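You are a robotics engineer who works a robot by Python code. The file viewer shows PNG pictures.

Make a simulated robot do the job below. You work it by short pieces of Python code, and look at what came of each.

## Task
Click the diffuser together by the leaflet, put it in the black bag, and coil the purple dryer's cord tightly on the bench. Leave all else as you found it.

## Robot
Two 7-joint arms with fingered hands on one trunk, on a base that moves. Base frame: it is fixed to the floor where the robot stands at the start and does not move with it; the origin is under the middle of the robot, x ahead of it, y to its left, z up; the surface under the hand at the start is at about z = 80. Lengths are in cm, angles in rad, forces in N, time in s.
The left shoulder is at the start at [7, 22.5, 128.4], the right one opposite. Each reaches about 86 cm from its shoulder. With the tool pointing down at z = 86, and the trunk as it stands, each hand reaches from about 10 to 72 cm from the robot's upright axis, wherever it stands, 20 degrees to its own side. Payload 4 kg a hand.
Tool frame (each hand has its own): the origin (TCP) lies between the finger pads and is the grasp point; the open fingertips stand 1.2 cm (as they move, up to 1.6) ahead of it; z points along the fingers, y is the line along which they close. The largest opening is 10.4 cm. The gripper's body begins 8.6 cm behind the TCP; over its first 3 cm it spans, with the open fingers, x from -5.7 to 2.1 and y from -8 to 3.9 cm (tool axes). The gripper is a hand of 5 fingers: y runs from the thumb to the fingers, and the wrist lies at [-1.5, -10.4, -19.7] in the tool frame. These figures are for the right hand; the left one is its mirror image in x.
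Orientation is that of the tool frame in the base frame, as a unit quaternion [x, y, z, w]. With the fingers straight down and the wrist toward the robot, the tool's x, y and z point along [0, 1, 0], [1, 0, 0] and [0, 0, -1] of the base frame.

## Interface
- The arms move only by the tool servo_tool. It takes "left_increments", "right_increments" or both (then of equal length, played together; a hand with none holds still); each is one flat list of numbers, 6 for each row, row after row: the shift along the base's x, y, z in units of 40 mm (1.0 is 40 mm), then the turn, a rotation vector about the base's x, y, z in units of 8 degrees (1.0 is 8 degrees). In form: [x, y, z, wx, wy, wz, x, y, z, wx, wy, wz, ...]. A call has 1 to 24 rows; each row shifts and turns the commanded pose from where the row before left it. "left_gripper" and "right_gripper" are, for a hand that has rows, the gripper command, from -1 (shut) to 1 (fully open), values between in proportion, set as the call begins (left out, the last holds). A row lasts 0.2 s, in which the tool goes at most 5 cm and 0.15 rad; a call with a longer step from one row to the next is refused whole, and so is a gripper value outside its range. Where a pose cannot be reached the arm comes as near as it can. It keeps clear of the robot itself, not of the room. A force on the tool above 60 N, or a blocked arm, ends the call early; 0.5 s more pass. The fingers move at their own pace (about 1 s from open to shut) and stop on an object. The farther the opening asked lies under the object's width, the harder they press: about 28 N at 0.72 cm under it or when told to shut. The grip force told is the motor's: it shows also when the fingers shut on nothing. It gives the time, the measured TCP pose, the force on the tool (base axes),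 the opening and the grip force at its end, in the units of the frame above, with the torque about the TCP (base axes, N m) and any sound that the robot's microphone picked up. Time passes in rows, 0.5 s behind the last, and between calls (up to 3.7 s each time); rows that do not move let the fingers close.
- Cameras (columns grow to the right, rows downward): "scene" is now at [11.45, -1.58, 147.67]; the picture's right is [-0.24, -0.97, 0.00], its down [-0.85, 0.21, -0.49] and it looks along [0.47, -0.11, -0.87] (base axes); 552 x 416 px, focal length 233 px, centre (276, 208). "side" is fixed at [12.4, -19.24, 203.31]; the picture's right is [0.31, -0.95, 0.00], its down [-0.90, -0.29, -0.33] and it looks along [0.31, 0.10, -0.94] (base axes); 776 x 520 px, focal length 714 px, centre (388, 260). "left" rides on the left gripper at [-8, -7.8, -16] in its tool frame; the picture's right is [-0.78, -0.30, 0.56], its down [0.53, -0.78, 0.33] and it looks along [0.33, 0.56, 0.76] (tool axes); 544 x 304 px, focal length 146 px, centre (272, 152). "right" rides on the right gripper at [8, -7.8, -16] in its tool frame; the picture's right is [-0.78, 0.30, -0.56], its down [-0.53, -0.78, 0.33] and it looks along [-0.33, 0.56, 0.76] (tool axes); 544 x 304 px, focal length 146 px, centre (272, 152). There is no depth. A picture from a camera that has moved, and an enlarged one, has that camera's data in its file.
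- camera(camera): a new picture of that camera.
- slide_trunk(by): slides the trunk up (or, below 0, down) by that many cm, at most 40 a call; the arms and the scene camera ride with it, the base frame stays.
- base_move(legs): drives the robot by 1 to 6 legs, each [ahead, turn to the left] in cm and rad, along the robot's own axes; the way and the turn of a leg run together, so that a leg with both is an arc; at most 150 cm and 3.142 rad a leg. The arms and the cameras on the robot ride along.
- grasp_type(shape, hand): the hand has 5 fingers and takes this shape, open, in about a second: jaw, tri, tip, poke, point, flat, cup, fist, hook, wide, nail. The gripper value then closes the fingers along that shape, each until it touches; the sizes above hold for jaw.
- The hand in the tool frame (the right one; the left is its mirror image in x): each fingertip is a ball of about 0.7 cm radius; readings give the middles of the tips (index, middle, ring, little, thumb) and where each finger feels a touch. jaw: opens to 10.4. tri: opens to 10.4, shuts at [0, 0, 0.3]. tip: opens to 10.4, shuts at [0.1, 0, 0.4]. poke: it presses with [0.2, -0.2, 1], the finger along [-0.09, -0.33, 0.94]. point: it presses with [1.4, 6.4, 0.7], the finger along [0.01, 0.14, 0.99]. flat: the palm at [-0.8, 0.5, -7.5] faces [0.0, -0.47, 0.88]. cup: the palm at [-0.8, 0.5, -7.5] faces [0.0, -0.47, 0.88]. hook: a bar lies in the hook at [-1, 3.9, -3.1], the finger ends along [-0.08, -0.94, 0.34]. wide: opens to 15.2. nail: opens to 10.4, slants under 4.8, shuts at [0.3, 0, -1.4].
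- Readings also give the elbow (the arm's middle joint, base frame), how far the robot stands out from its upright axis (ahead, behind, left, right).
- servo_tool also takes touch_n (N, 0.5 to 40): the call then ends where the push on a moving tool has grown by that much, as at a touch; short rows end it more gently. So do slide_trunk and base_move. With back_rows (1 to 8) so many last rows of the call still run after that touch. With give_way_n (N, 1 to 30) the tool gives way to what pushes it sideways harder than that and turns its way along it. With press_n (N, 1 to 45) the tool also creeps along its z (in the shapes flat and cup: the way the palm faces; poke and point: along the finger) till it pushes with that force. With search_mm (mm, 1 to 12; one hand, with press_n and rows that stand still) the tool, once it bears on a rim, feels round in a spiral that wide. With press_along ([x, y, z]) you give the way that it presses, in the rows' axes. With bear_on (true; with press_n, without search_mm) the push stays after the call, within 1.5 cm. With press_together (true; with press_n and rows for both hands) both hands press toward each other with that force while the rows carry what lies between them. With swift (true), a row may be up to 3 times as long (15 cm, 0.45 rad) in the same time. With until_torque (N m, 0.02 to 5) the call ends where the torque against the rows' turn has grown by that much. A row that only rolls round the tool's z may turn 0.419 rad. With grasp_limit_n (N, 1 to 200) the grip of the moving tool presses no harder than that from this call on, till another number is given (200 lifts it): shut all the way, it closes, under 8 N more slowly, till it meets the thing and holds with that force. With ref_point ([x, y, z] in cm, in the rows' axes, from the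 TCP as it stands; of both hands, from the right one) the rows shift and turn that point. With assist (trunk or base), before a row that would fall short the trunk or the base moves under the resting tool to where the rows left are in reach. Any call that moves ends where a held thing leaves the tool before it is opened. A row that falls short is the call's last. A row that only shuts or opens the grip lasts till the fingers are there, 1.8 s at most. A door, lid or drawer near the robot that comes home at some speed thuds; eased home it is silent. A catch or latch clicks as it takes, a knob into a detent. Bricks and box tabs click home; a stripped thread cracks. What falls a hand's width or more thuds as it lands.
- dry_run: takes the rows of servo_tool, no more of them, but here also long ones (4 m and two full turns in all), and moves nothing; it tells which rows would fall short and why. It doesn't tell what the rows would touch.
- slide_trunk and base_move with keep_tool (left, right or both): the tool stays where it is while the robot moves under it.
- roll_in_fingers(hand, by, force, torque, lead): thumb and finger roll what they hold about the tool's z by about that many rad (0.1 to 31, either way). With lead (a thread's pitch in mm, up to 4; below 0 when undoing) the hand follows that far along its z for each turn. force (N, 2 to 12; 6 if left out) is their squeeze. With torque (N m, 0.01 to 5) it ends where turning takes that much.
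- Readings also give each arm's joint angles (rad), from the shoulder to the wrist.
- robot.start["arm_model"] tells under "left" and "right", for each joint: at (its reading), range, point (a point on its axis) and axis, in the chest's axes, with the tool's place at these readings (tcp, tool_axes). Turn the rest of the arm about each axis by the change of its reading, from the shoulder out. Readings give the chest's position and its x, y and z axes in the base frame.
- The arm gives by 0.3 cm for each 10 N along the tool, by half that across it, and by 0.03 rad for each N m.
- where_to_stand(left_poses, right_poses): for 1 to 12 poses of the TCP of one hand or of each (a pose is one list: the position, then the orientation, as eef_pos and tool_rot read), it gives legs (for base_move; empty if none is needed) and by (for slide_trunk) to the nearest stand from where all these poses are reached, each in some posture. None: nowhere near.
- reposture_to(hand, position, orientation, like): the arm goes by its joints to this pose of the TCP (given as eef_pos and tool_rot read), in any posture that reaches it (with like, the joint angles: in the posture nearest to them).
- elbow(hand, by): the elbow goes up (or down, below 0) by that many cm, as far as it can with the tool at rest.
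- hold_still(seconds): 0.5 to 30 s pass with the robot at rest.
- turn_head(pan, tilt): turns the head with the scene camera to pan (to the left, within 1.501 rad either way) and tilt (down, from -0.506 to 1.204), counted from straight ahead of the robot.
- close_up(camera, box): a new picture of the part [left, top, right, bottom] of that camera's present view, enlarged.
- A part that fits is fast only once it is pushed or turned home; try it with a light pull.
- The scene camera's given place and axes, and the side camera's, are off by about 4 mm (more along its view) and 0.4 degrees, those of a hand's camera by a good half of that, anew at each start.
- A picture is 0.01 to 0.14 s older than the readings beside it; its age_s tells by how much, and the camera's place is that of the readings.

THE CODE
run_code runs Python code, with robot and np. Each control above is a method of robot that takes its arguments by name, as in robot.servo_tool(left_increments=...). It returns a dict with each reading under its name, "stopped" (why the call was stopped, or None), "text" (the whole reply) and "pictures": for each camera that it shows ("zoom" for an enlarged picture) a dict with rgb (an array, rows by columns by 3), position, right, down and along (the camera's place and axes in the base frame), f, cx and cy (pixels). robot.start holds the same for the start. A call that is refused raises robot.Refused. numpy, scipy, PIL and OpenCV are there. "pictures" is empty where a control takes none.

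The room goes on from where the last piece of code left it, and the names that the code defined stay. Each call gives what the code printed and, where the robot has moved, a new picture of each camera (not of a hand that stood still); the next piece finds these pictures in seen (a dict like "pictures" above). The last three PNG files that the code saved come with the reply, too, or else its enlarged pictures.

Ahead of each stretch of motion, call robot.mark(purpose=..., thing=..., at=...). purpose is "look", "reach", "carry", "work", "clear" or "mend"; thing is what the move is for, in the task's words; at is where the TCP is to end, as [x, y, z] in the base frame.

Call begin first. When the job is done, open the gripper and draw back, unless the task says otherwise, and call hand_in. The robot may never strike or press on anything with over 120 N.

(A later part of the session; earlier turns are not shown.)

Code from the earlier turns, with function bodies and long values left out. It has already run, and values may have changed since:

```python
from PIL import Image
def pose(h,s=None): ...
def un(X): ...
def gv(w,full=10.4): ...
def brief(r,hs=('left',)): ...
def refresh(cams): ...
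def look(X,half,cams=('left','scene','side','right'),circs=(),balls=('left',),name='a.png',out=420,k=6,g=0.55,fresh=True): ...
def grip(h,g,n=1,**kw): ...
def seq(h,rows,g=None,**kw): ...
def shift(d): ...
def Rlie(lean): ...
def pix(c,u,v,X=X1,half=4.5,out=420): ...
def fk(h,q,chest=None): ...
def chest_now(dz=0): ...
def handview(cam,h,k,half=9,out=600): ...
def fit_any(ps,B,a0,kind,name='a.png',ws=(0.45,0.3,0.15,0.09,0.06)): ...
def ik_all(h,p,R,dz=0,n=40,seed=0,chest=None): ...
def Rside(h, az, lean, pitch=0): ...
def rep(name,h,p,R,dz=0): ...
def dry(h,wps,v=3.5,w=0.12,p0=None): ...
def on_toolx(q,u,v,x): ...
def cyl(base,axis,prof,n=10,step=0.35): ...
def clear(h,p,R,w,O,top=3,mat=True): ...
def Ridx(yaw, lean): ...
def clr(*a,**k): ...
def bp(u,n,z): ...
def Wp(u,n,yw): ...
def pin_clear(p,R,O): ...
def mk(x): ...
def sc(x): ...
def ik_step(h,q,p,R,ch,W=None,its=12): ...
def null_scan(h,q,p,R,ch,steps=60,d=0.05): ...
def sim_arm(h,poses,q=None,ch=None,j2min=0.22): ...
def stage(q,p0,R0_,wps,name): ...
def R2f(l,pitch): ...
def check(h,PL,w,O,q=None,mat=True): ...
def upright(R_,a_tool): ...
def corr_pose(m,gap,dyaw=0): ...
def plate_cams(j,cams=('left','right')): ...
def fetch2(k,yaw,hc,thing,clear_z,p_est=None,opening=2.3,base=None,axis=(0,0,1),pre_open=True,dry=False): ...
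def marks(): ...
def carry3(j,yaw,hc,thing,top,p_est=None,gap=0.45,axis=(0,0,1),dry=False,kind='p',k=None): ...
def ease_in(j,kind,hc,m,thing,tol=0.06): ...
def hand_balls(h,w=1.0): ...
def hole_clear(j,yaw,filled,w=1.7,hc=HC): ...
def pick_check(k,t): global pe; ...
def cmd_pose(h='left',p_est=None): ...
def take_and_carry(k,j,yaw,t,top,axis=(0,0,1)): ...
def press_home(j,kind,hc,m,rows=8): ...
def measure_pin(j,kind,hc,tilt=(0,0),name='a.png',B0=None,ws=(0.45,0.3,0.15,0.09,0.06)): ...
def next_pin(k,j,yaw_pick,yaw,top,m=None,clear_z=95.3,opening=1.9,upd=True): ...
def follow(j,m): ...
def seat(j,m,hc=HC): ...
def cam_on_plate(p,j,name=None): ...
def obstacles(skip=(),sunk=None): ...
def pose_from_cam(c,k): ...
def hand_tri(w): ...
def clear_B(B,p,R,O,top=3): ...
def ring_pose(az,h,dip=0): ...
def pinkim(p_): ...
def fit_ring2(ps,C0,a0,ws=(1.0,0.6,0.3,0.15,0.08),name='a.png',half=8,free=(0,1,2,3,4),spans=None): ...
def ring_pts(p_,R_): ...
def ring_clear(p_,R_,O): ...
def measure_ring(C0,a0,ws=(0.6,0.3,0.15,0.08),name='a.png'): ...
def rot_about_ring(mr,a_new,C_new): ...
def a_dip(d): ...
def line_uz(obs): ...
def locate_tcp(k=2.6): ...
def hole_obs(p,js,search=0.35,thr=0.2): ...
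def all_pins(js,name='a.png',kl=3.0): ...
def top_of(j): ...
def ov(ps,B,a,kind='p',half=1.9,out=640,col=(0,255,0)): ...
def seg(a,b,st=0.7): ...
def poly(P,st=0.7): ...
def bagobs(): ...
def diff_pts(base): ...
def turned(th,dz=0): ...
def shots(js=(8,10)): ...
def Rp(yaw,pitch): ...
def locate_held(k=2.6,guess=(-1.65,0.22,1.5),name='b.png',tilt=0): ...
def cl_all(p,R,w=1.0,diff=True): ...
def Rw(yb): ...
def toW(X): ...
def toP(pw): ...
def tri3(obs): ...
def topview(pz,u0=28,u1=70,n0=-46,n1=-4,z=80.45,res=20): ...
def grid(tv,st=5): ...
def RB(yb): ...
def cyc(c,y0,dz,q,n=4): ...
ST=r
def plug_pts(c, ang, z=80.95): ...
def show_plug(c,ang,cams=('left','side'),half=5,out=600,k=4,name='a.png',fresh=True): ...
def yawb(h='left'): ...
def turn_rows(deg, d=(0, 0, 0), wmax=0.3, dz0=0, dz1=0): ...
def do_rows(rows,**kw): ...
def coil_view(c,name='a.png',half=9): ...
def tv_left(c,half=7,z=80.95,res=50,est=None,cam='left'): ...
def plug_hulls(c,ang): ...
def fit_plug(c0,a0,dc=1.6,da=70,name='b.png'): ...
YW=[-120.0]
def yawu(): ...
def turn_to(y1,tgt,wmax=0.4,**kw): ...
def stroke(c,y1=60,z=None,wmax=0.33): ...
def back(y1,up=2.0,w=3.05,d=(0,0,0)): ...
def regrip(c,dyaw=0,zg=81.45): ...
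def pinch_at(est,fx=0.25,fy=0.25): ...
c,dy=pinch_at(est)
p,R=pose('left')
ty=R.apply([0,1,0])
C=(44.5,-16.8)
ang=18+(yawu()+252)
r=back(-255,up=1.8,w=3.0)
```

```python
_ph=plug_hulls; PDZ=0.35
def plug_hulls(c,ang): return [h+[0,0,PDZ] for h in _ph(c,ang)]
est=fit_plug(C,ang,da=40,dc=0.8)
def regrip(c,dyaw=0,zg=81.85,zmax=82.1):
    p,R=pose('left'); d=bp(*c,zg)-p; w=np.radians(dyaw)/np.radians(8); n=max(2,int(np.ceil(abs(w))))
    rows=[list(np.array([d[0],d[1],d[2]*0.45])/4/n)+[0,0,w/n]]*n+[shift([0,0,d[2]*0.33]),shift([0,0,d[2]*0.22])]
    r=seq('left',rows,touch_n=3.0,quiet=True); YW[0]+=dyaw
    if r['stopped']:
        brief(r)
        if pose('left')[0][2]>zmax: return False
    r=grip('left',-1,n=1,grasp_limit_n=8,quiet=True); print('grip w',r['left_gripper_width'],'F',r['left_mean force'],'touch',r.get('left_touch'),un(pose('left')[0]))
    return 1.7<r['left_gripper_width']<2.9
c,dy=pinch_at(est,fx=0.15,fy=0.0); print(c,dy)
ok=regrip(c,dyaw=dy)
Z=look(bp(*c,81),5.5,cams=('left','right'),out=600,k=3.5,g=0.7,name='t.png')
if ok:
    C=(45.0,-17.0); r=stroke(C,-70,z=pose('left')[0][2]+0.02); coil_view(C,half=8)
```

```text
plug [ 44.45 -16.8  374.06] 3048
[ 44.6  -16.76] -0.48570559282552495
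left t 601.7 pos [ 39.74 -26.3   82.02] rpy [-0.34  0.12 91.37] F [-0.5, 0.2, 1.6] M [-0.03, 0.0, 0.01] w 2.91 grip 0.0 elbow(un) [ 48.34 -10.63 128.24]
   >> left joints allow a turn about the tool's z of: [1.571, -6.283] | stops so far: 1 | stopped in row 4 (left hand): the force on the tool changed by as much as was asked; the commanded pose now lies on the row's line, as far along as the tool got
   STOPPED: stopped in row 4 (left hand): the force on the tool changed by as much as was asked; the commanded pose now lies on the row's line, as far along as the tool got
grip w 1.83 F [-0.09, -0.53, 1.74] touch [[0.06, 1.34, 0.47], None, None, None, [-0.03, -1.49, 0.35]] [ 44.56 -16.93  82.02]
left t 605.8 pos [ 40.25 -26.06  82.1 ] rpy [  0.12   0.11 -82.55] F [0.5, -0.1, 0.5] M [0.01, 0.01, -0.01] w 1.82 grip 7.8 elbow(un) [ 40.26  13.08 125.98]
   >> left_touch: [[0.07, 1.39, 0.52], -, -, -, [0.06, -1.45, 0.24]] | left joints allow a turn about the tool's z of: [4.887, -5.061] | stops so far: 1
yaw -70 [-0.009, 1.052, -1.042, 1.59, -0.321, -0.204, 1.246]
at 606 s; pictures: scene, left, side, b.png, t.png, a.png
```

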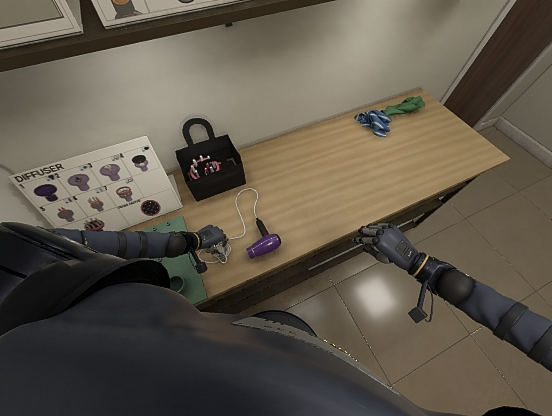

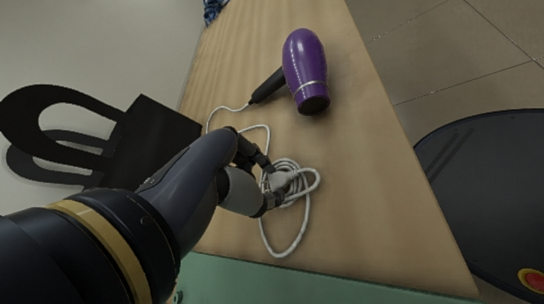

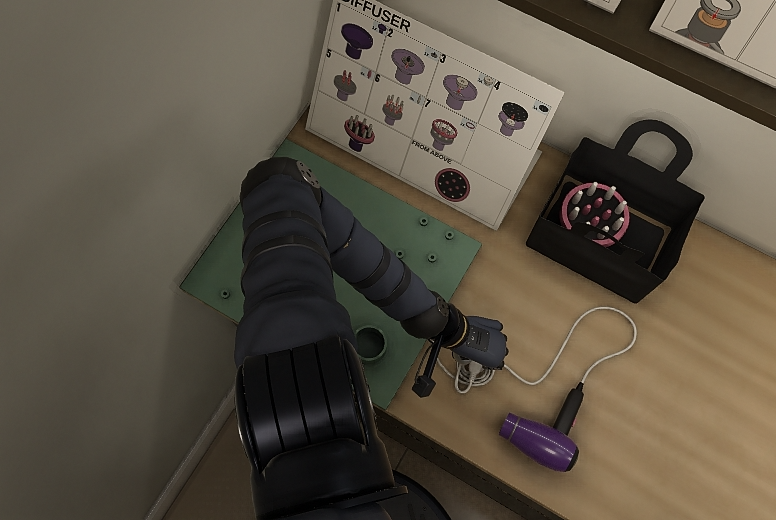

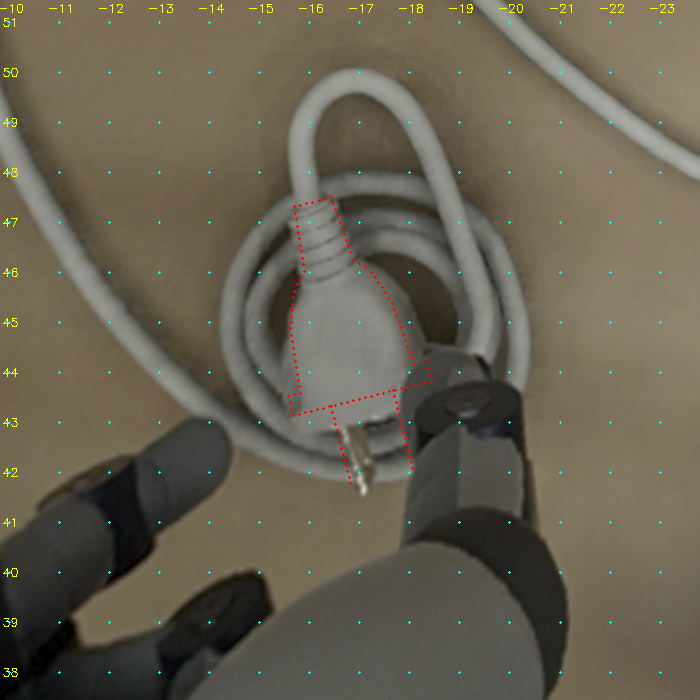

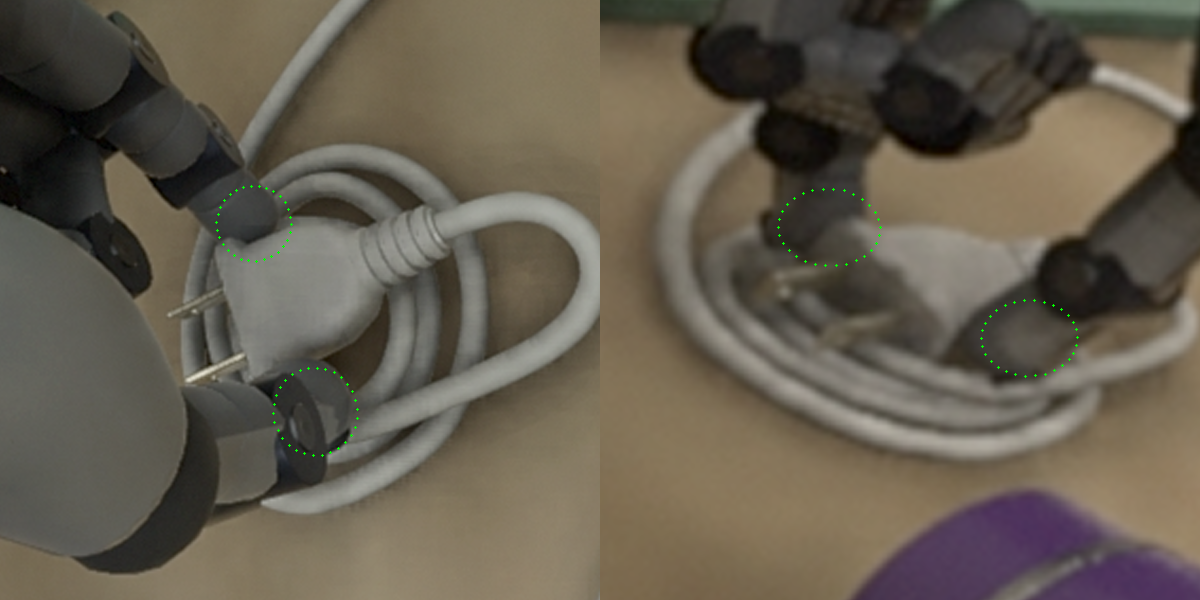

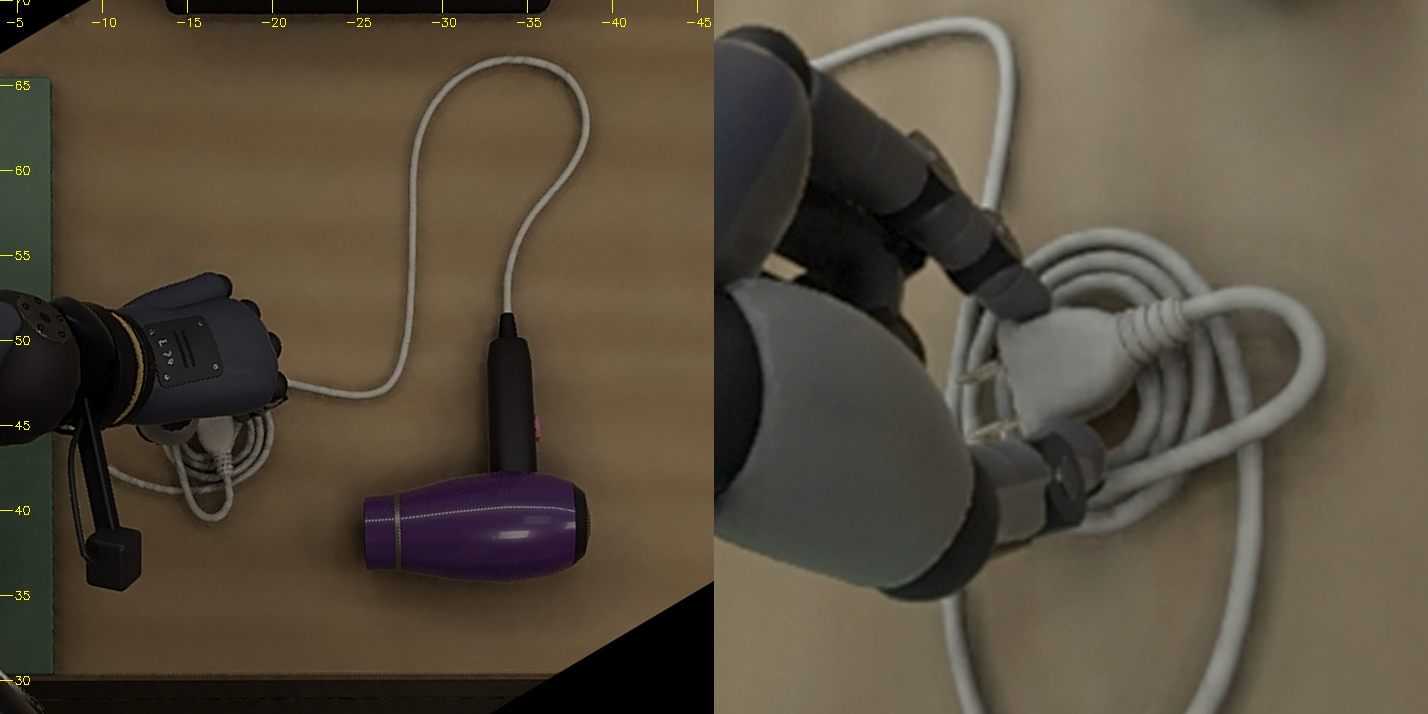

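```python
C=(46.5,-17.5); r=stroke(C,125,z=82.08)
if r is None: r=stroke(C,105,z=82.08)
coil_view(C,half=10,name='t.png')
ang=14.5+(yawu()+255.5)
r=back(-252,up=1.7,w=3.0)
if r is not None:
    est=fit_plug(C,ang,da=70,dc=1.2); coil_view(C,half=11)
```

```text
left t 608.7 pos [ 41.38 -27.42  82.09] rpy [  0.     0.   112.37] F [0.9, 0.7, 4.2] M [0.0, -0.03, -0.04] w 1.83 grip 8.1 elbow(un) [ 27.17 -10.26 111.49]
   >> left_touch: [[0.02, 1.38, 0.49], -, -, -, [0.07, -1.37, 0.33]] | left joints allow a turn about the tool's z of: [6.283, -1.396] | stops so far: 1
yaw 125 [0.18, 0.049, 0.161, 1.124, -0.201, -1.92, 2.782]
left t 614.2 pos [ 41.42 -27.45  83.76] rpy [ 0.12  0.11 95.16] F [0.4, -0.6, 0.0] M [0.0, 0.01, 0.02] w 3.18 grip 0.1 elbow(un) [ 49.27 -10.43 129.11]
   >> left joints allow a turn about the tool's z of: [1.745, -6.283] | stops so far: 1
yaw -252 [1.058, 0.607, -2.182, 1.269, -1.562, 1.218, 0.286]
plug [ 46.5  -17.5  377.58] 3004
at 614 s; pictures: scene, left, side, t.png, b.png, a.png
```

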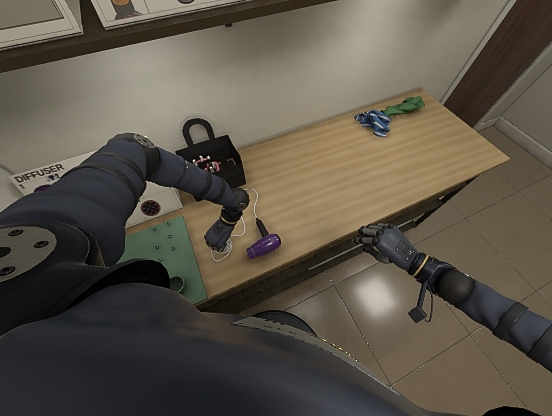

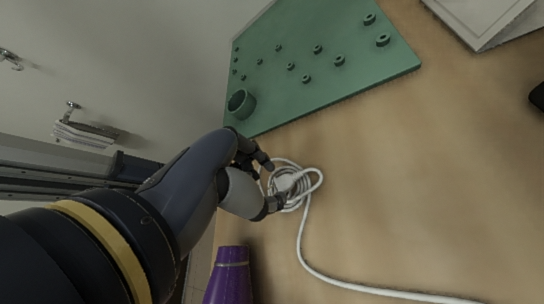

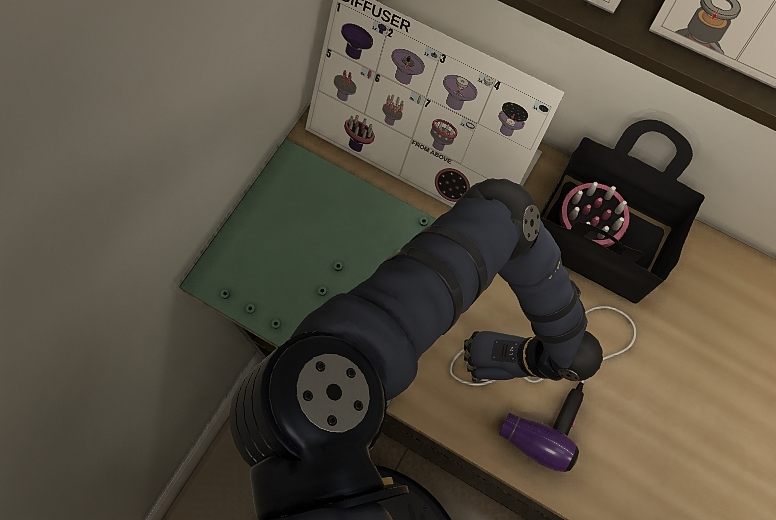

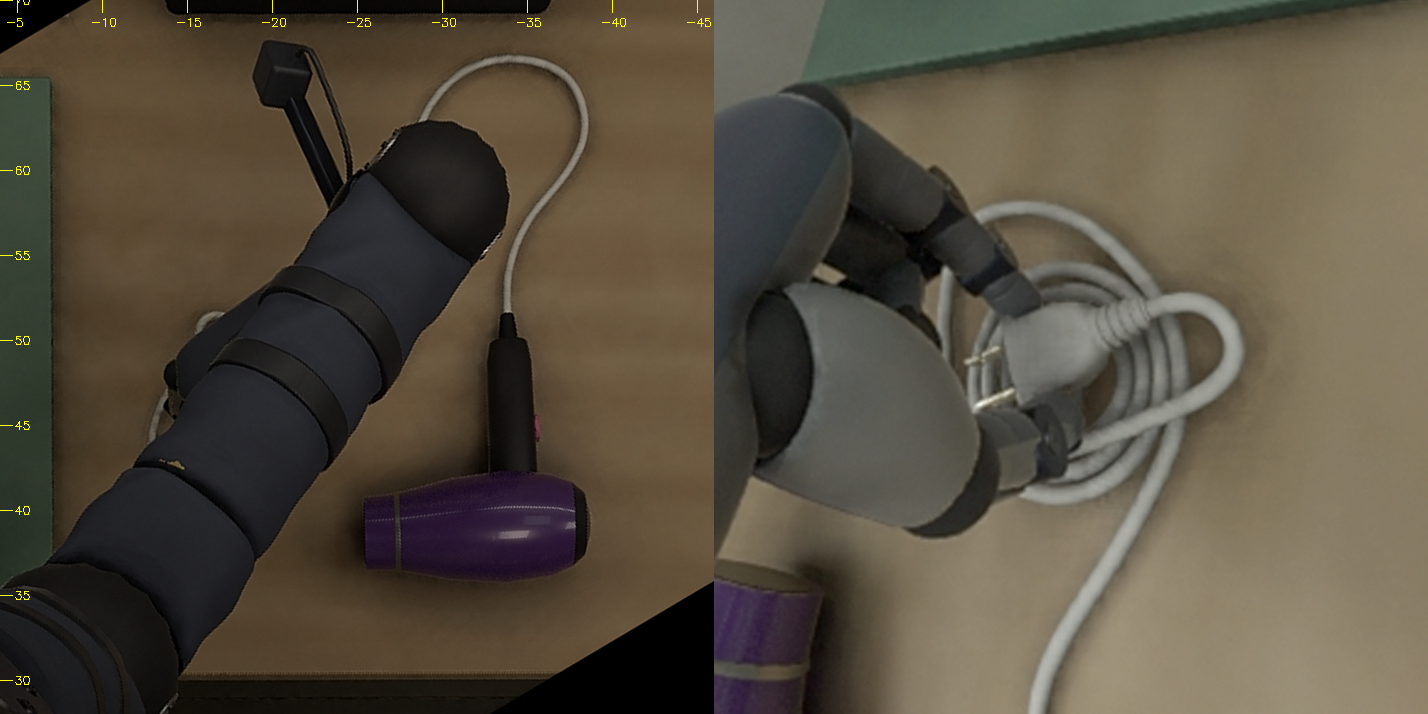

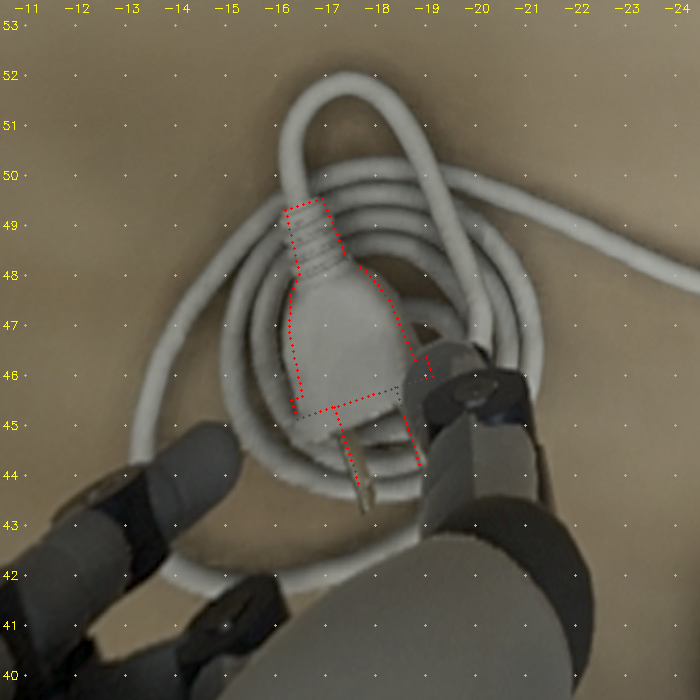

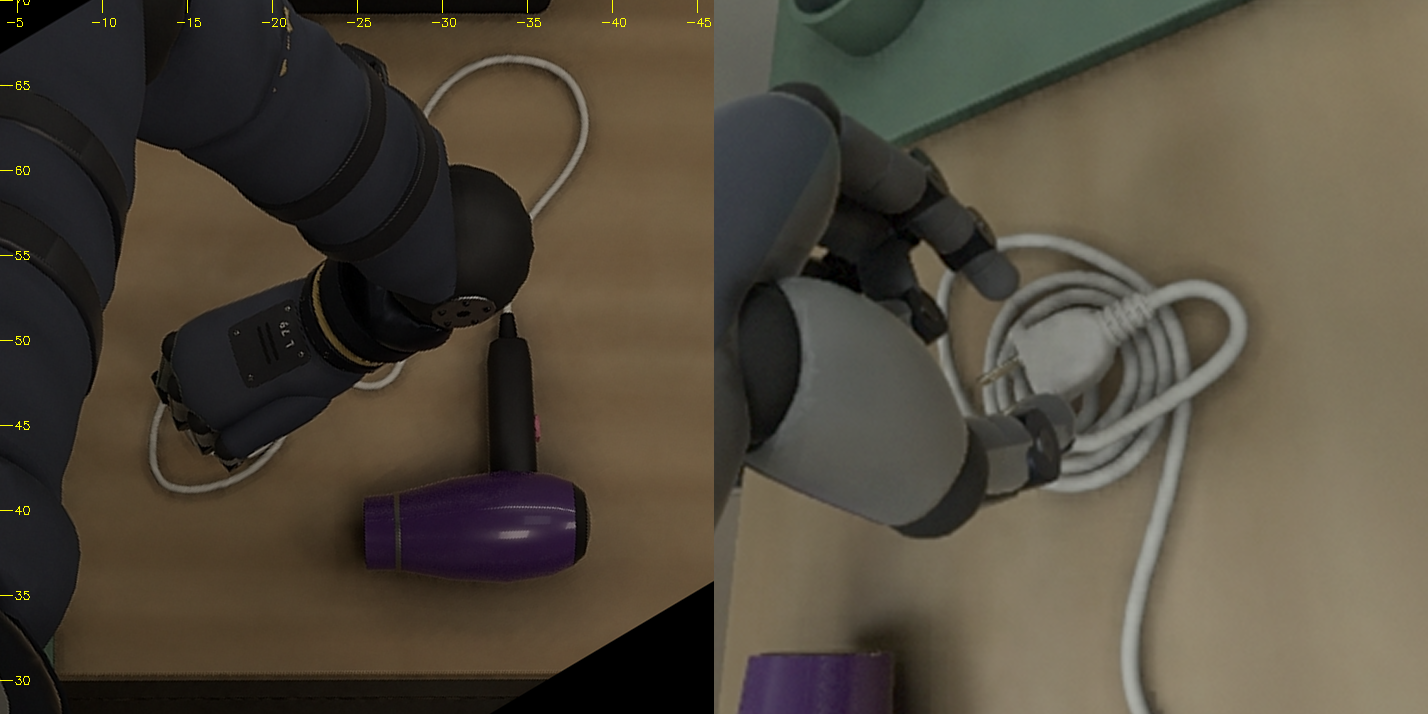

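```python
c,dy=pinch_at(est,fx=-0.05,fy=0.05); print(c,dy)
ok=regrip(c,dyaw=dy,zg=82.05,zmax=82.4)
Z=look(bp(*c,81),5.5,cams=('left','right'),out=600,k=3.5,g=0.7,name='t.png')
if ok:
    C=(47.0,-19.0); r=stroke(C,-70,z=pose('left')[0][2]+0.12); coil_view(C,half=9)
```

```text
[ 46.44 -17.47] -0.2857505300000298
grip w 2.06 F [0.09, -0.69, 1.3] touch [[0.0, 1.41, 0.46], None, None, None, [-0.01, -1.43, 0.29]] [ 46.52 -17.39  82.01]
left t 619.8 pos [ 41.58 -28.92  82.13] rpy [ -0.11   0.12 -82.66] F [0.0, 0.1, 0.1] M [0.0, -0.03, 0.01] w 1.96 grip 8.2 elbow(un) [ 42.74  10.14 126.3 ]
   >> left_touch: [[-0.01, 1.44, 0.49], -, -, -, [0.08, -1.32, 0.09]] | left joints allow a turn about the tool's z of: [4.887, -4.538] | stops so far: 1
yaw -70 [0.215, 1.049, -1.258, 1.541, -0.312, -0.206, 1.34]
at 620 s; pictures: scene, left, side, t.png, a.png
```

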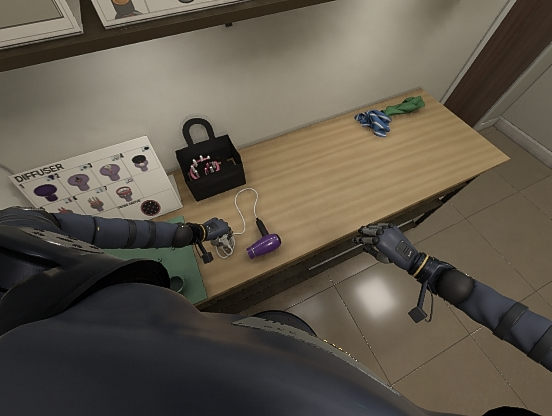

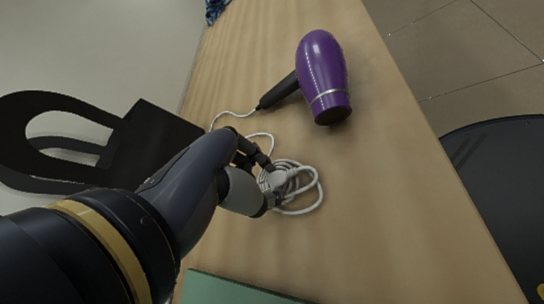

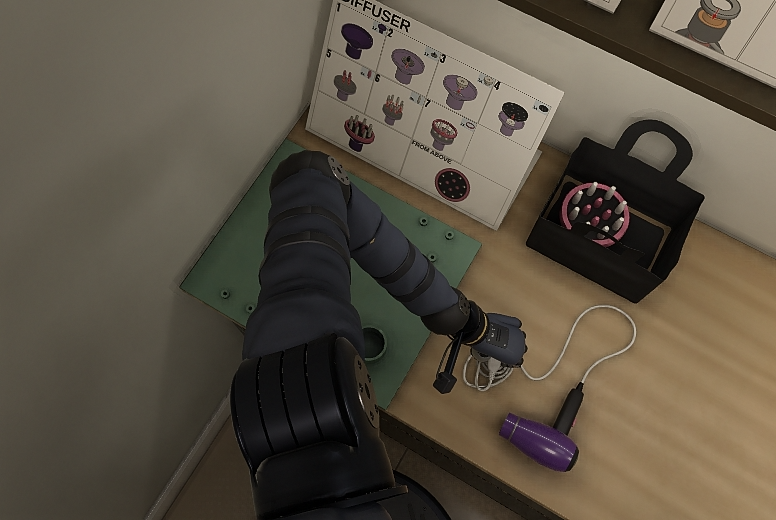

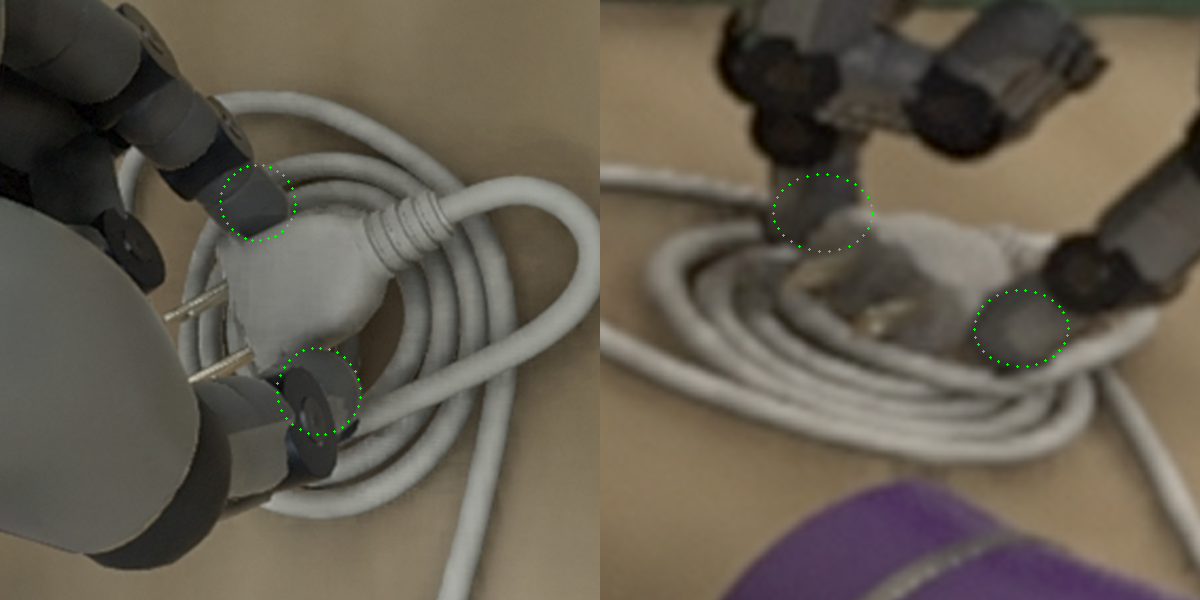

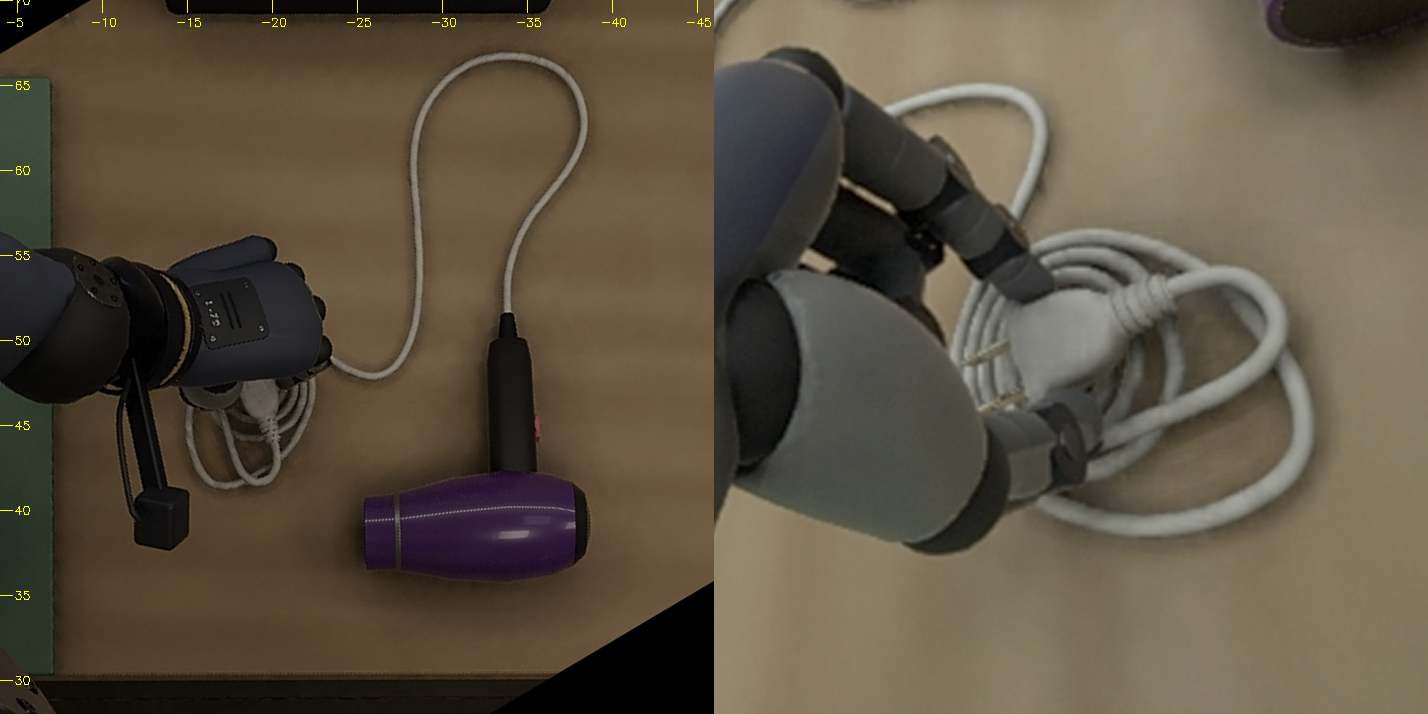

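```python
Z=look(bp(46,-19,80.7),5.5,cams=('right','scene','left','side'),out=720,k=6,g=0.55,name='a.png',balls=())
```

```text
at 620 s; pictures: a.png
```

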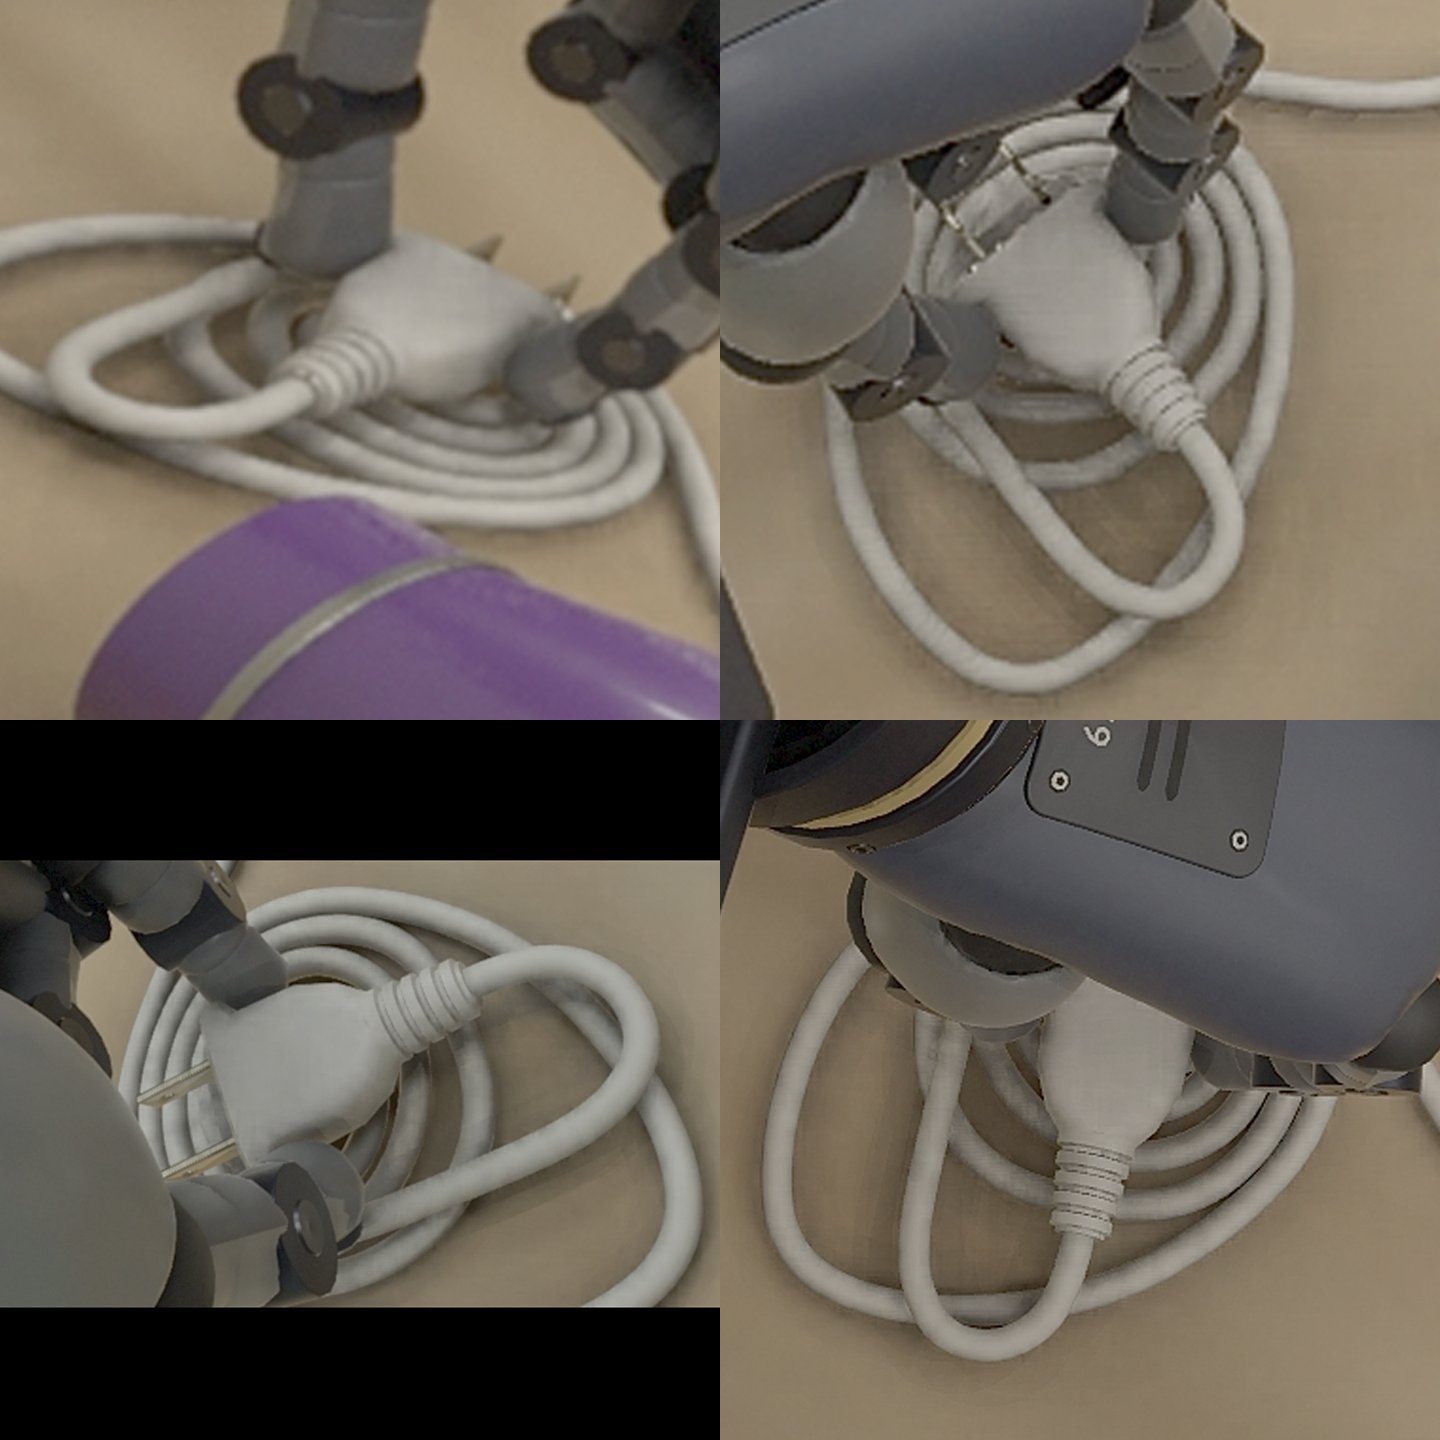

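```python
C=(47.0,-18.5); r=stroke(C,125,z=82.15)
if r is None: r=stroke(C,105,z=82.15)
coil_view(C,half=9)
```

```text
left t 622.8 pos [ 41.72 -28.35  82.02] rpy [  0.34  -0.07 112.6 ] F [0.0, -0.5, -0.1] M [-0.02, -0.01, 0.01] w 1.92 grip 7.9 elbow(un) [ 30.35  -7.84 112.69]
   >> left_touch: [[-0.01, 1.35, 0.47], -, -, -, [0.07, -1.3, 0.2]] | left joints allow a turn about the tool's z of: [6.283, -1.222] | stops so far: 1
yaw 125 [0.211, 0.182, -0.072, 1.08, 0.077, -1.923, 2.939]
at 623 s; pictures: scene, left, side, a.png
```

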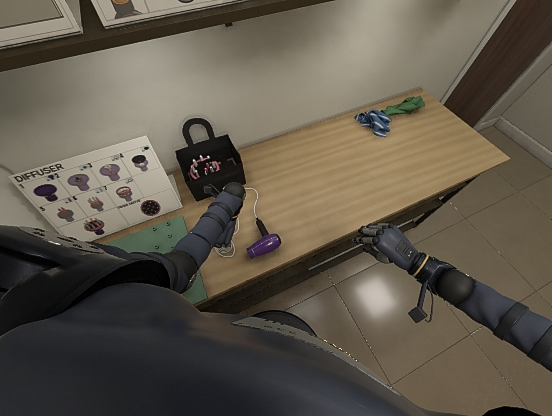

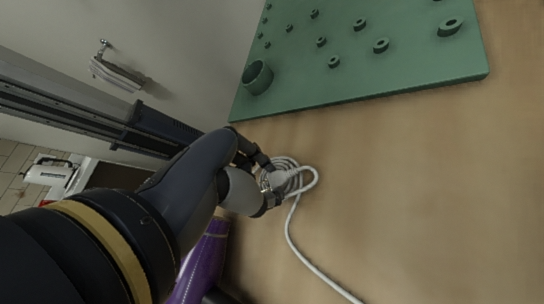

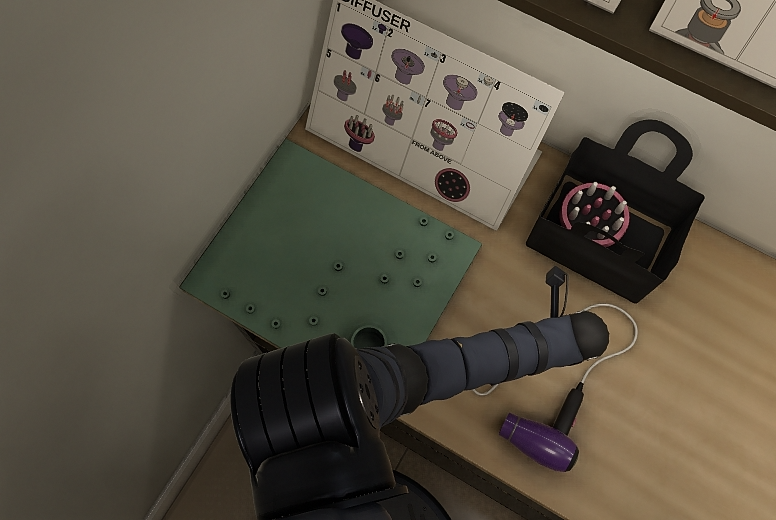

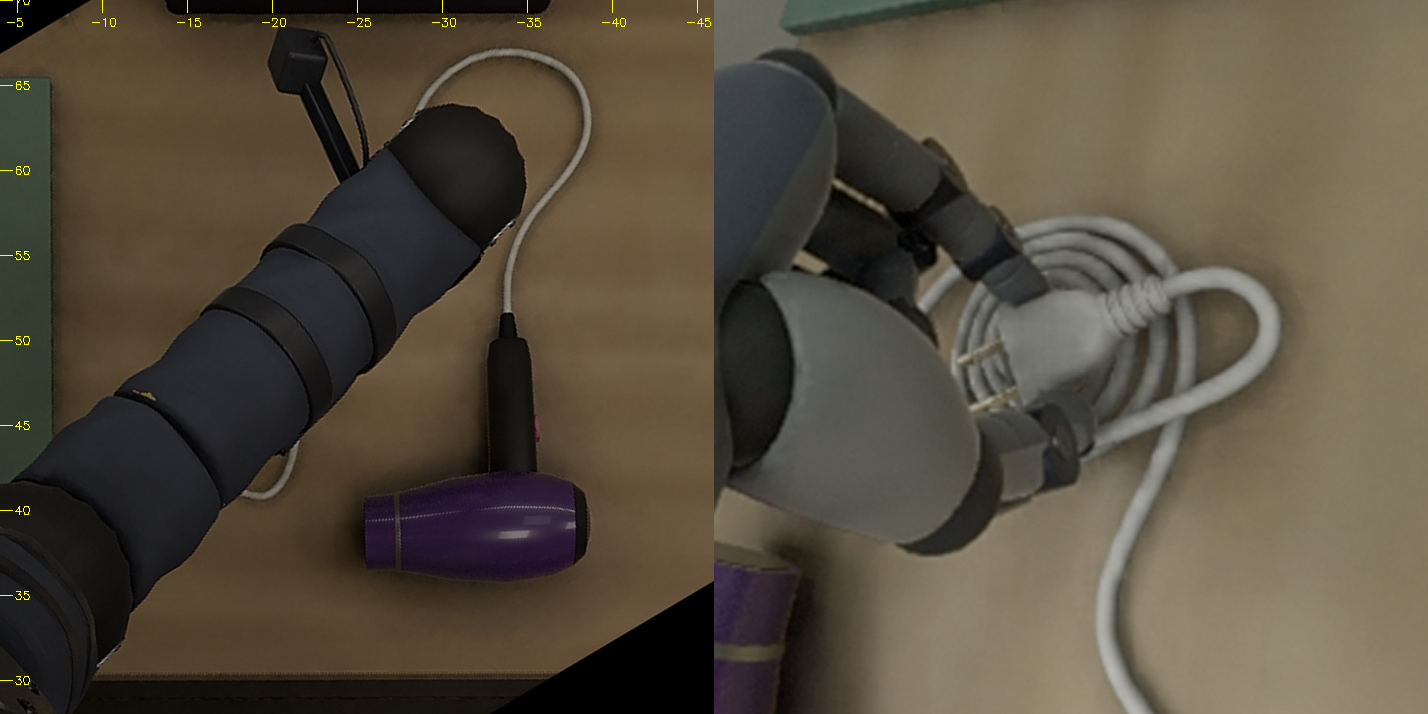

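```python
ang=17.6+(yawu()+252.3)
r=back(-255,up=1.8,w=3.0)
if r is not None:
    PDZ=0.5
    est=fit_plug(C,ang,da=150,dc=1.2); coil_view(C,half=11)
    Z=look(bp(*C,80.7),5.5,cams=('right','scene','left'),out=620,k=5,g=0.55,name='t.png',balls=())
```

```text
left t 628.3 pos [ 41.8  -28.47  83.75] rpy [-0.12 -0.11 91.83] F [0.5, 0.2, 0.1] M [0.0, -0.03, -0.02] w 3.03 grip 0.1 elbow(un) [ 49.09 -11.15 128.86]
   >> left joints allow a turn about the tool's z of: [1.745, -6.283] | stops so far: 1
yaw -255 [1.068, 0.586, -2.185, 1.26, -1.585, 1.239, 0.258]
plug [ 46.9  -17.95 376.46] 2872
at 628 s; pictures: scene, left, side, b.png, a.png, t.png
```

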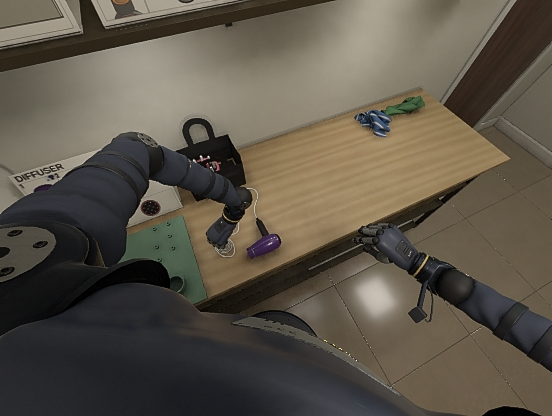

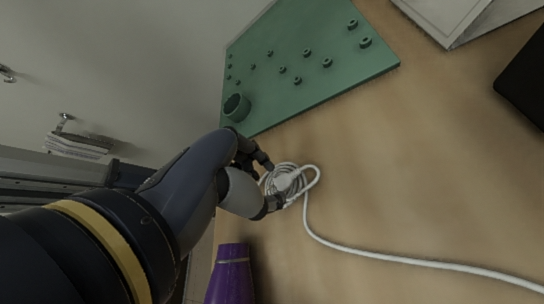

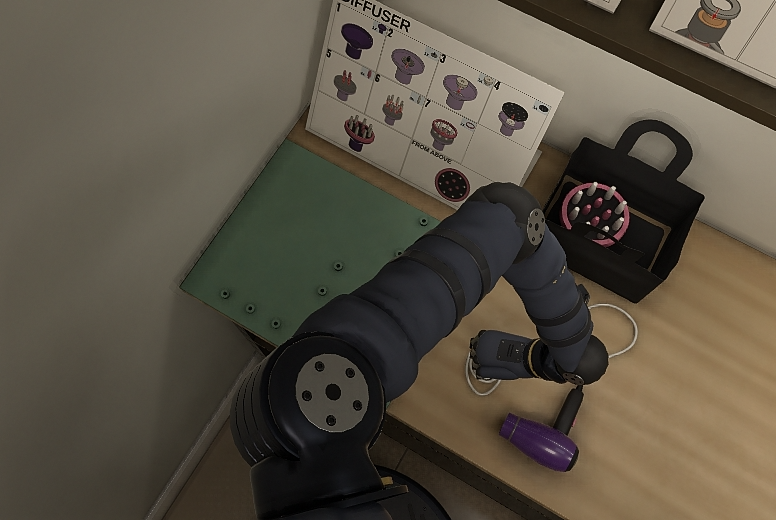

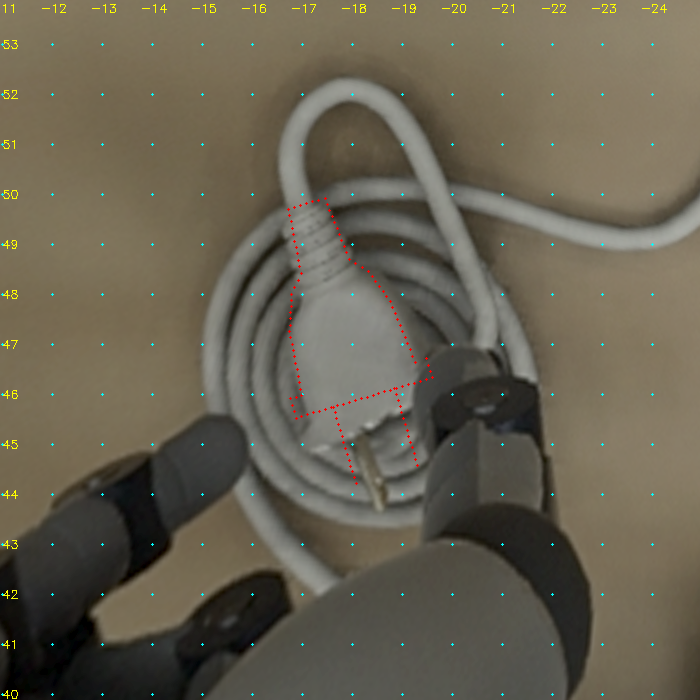

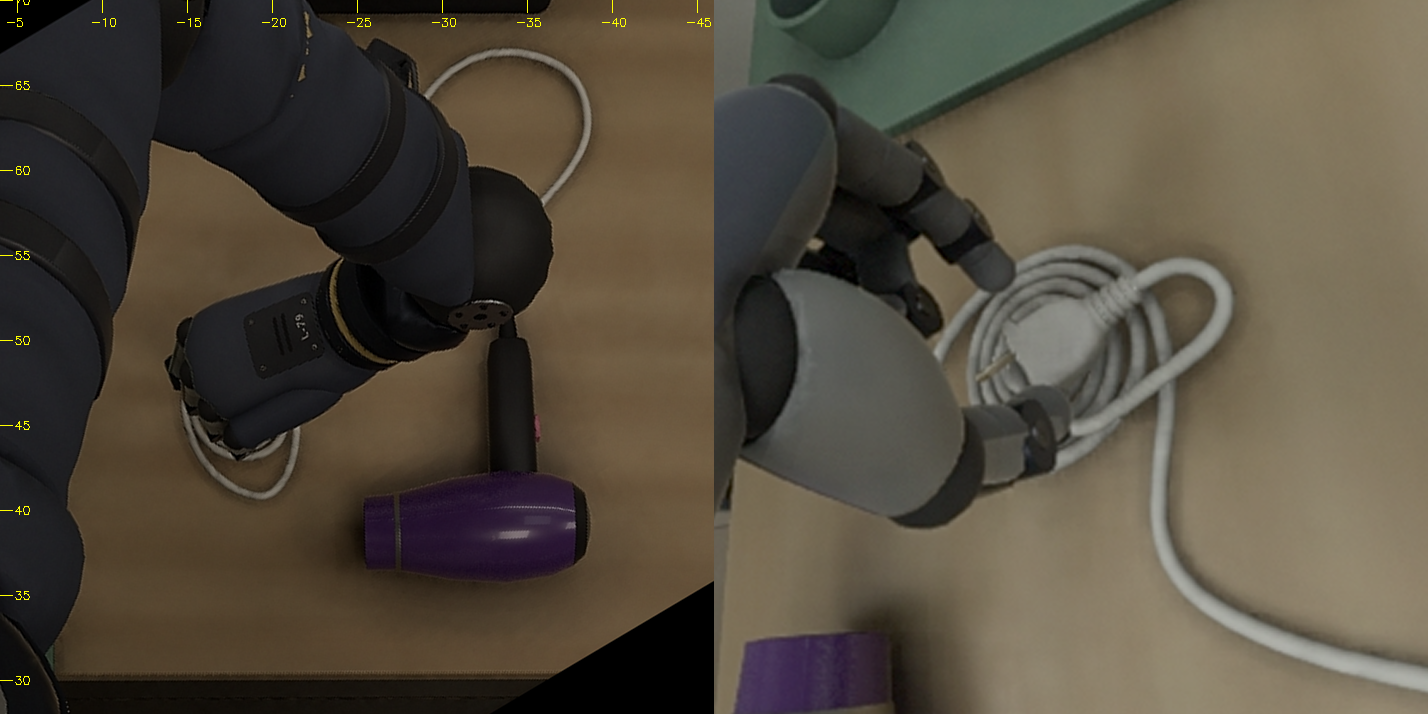

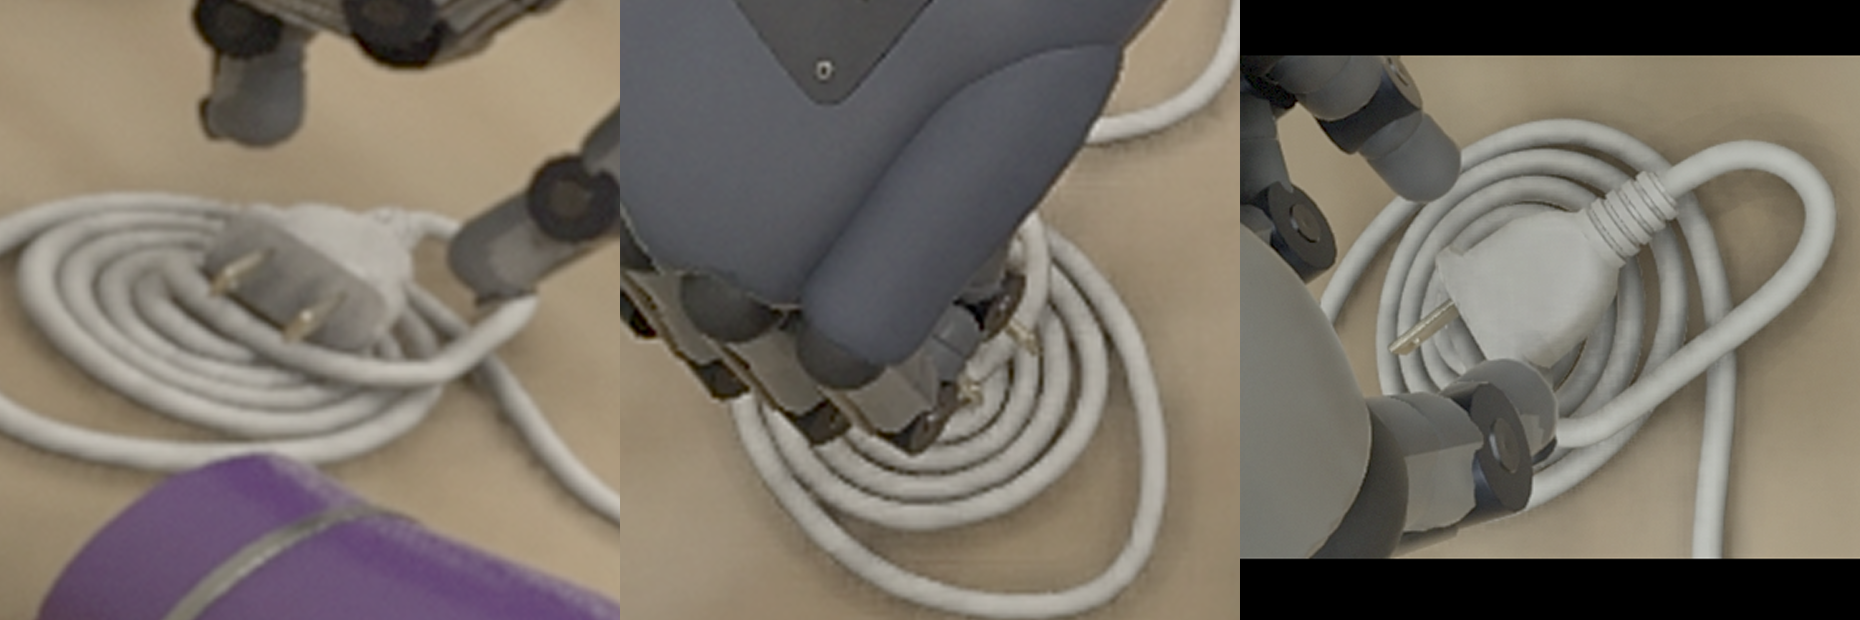

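```python
refresh(['left','scene','side'])
Image.fromarray(np.hstack([tv_left((46.5,-18.5),half=7,z=80.22,res=50,cam=cm) for cm in ('left','scene')])).save('a.png')
print(un(pose('left')[0]),ST['left_fingertips'])
```

```text
[ 47.04 -18.58  83.75] [[0.01, 2.27, 0.44], [0.94, -0.42, -4.82], [2.58, -0.74, -5.47], [3.68, -0.74, -6.21], [-0.05, -2.29, 0.35]]
at 628 s; pictures: a.png
```

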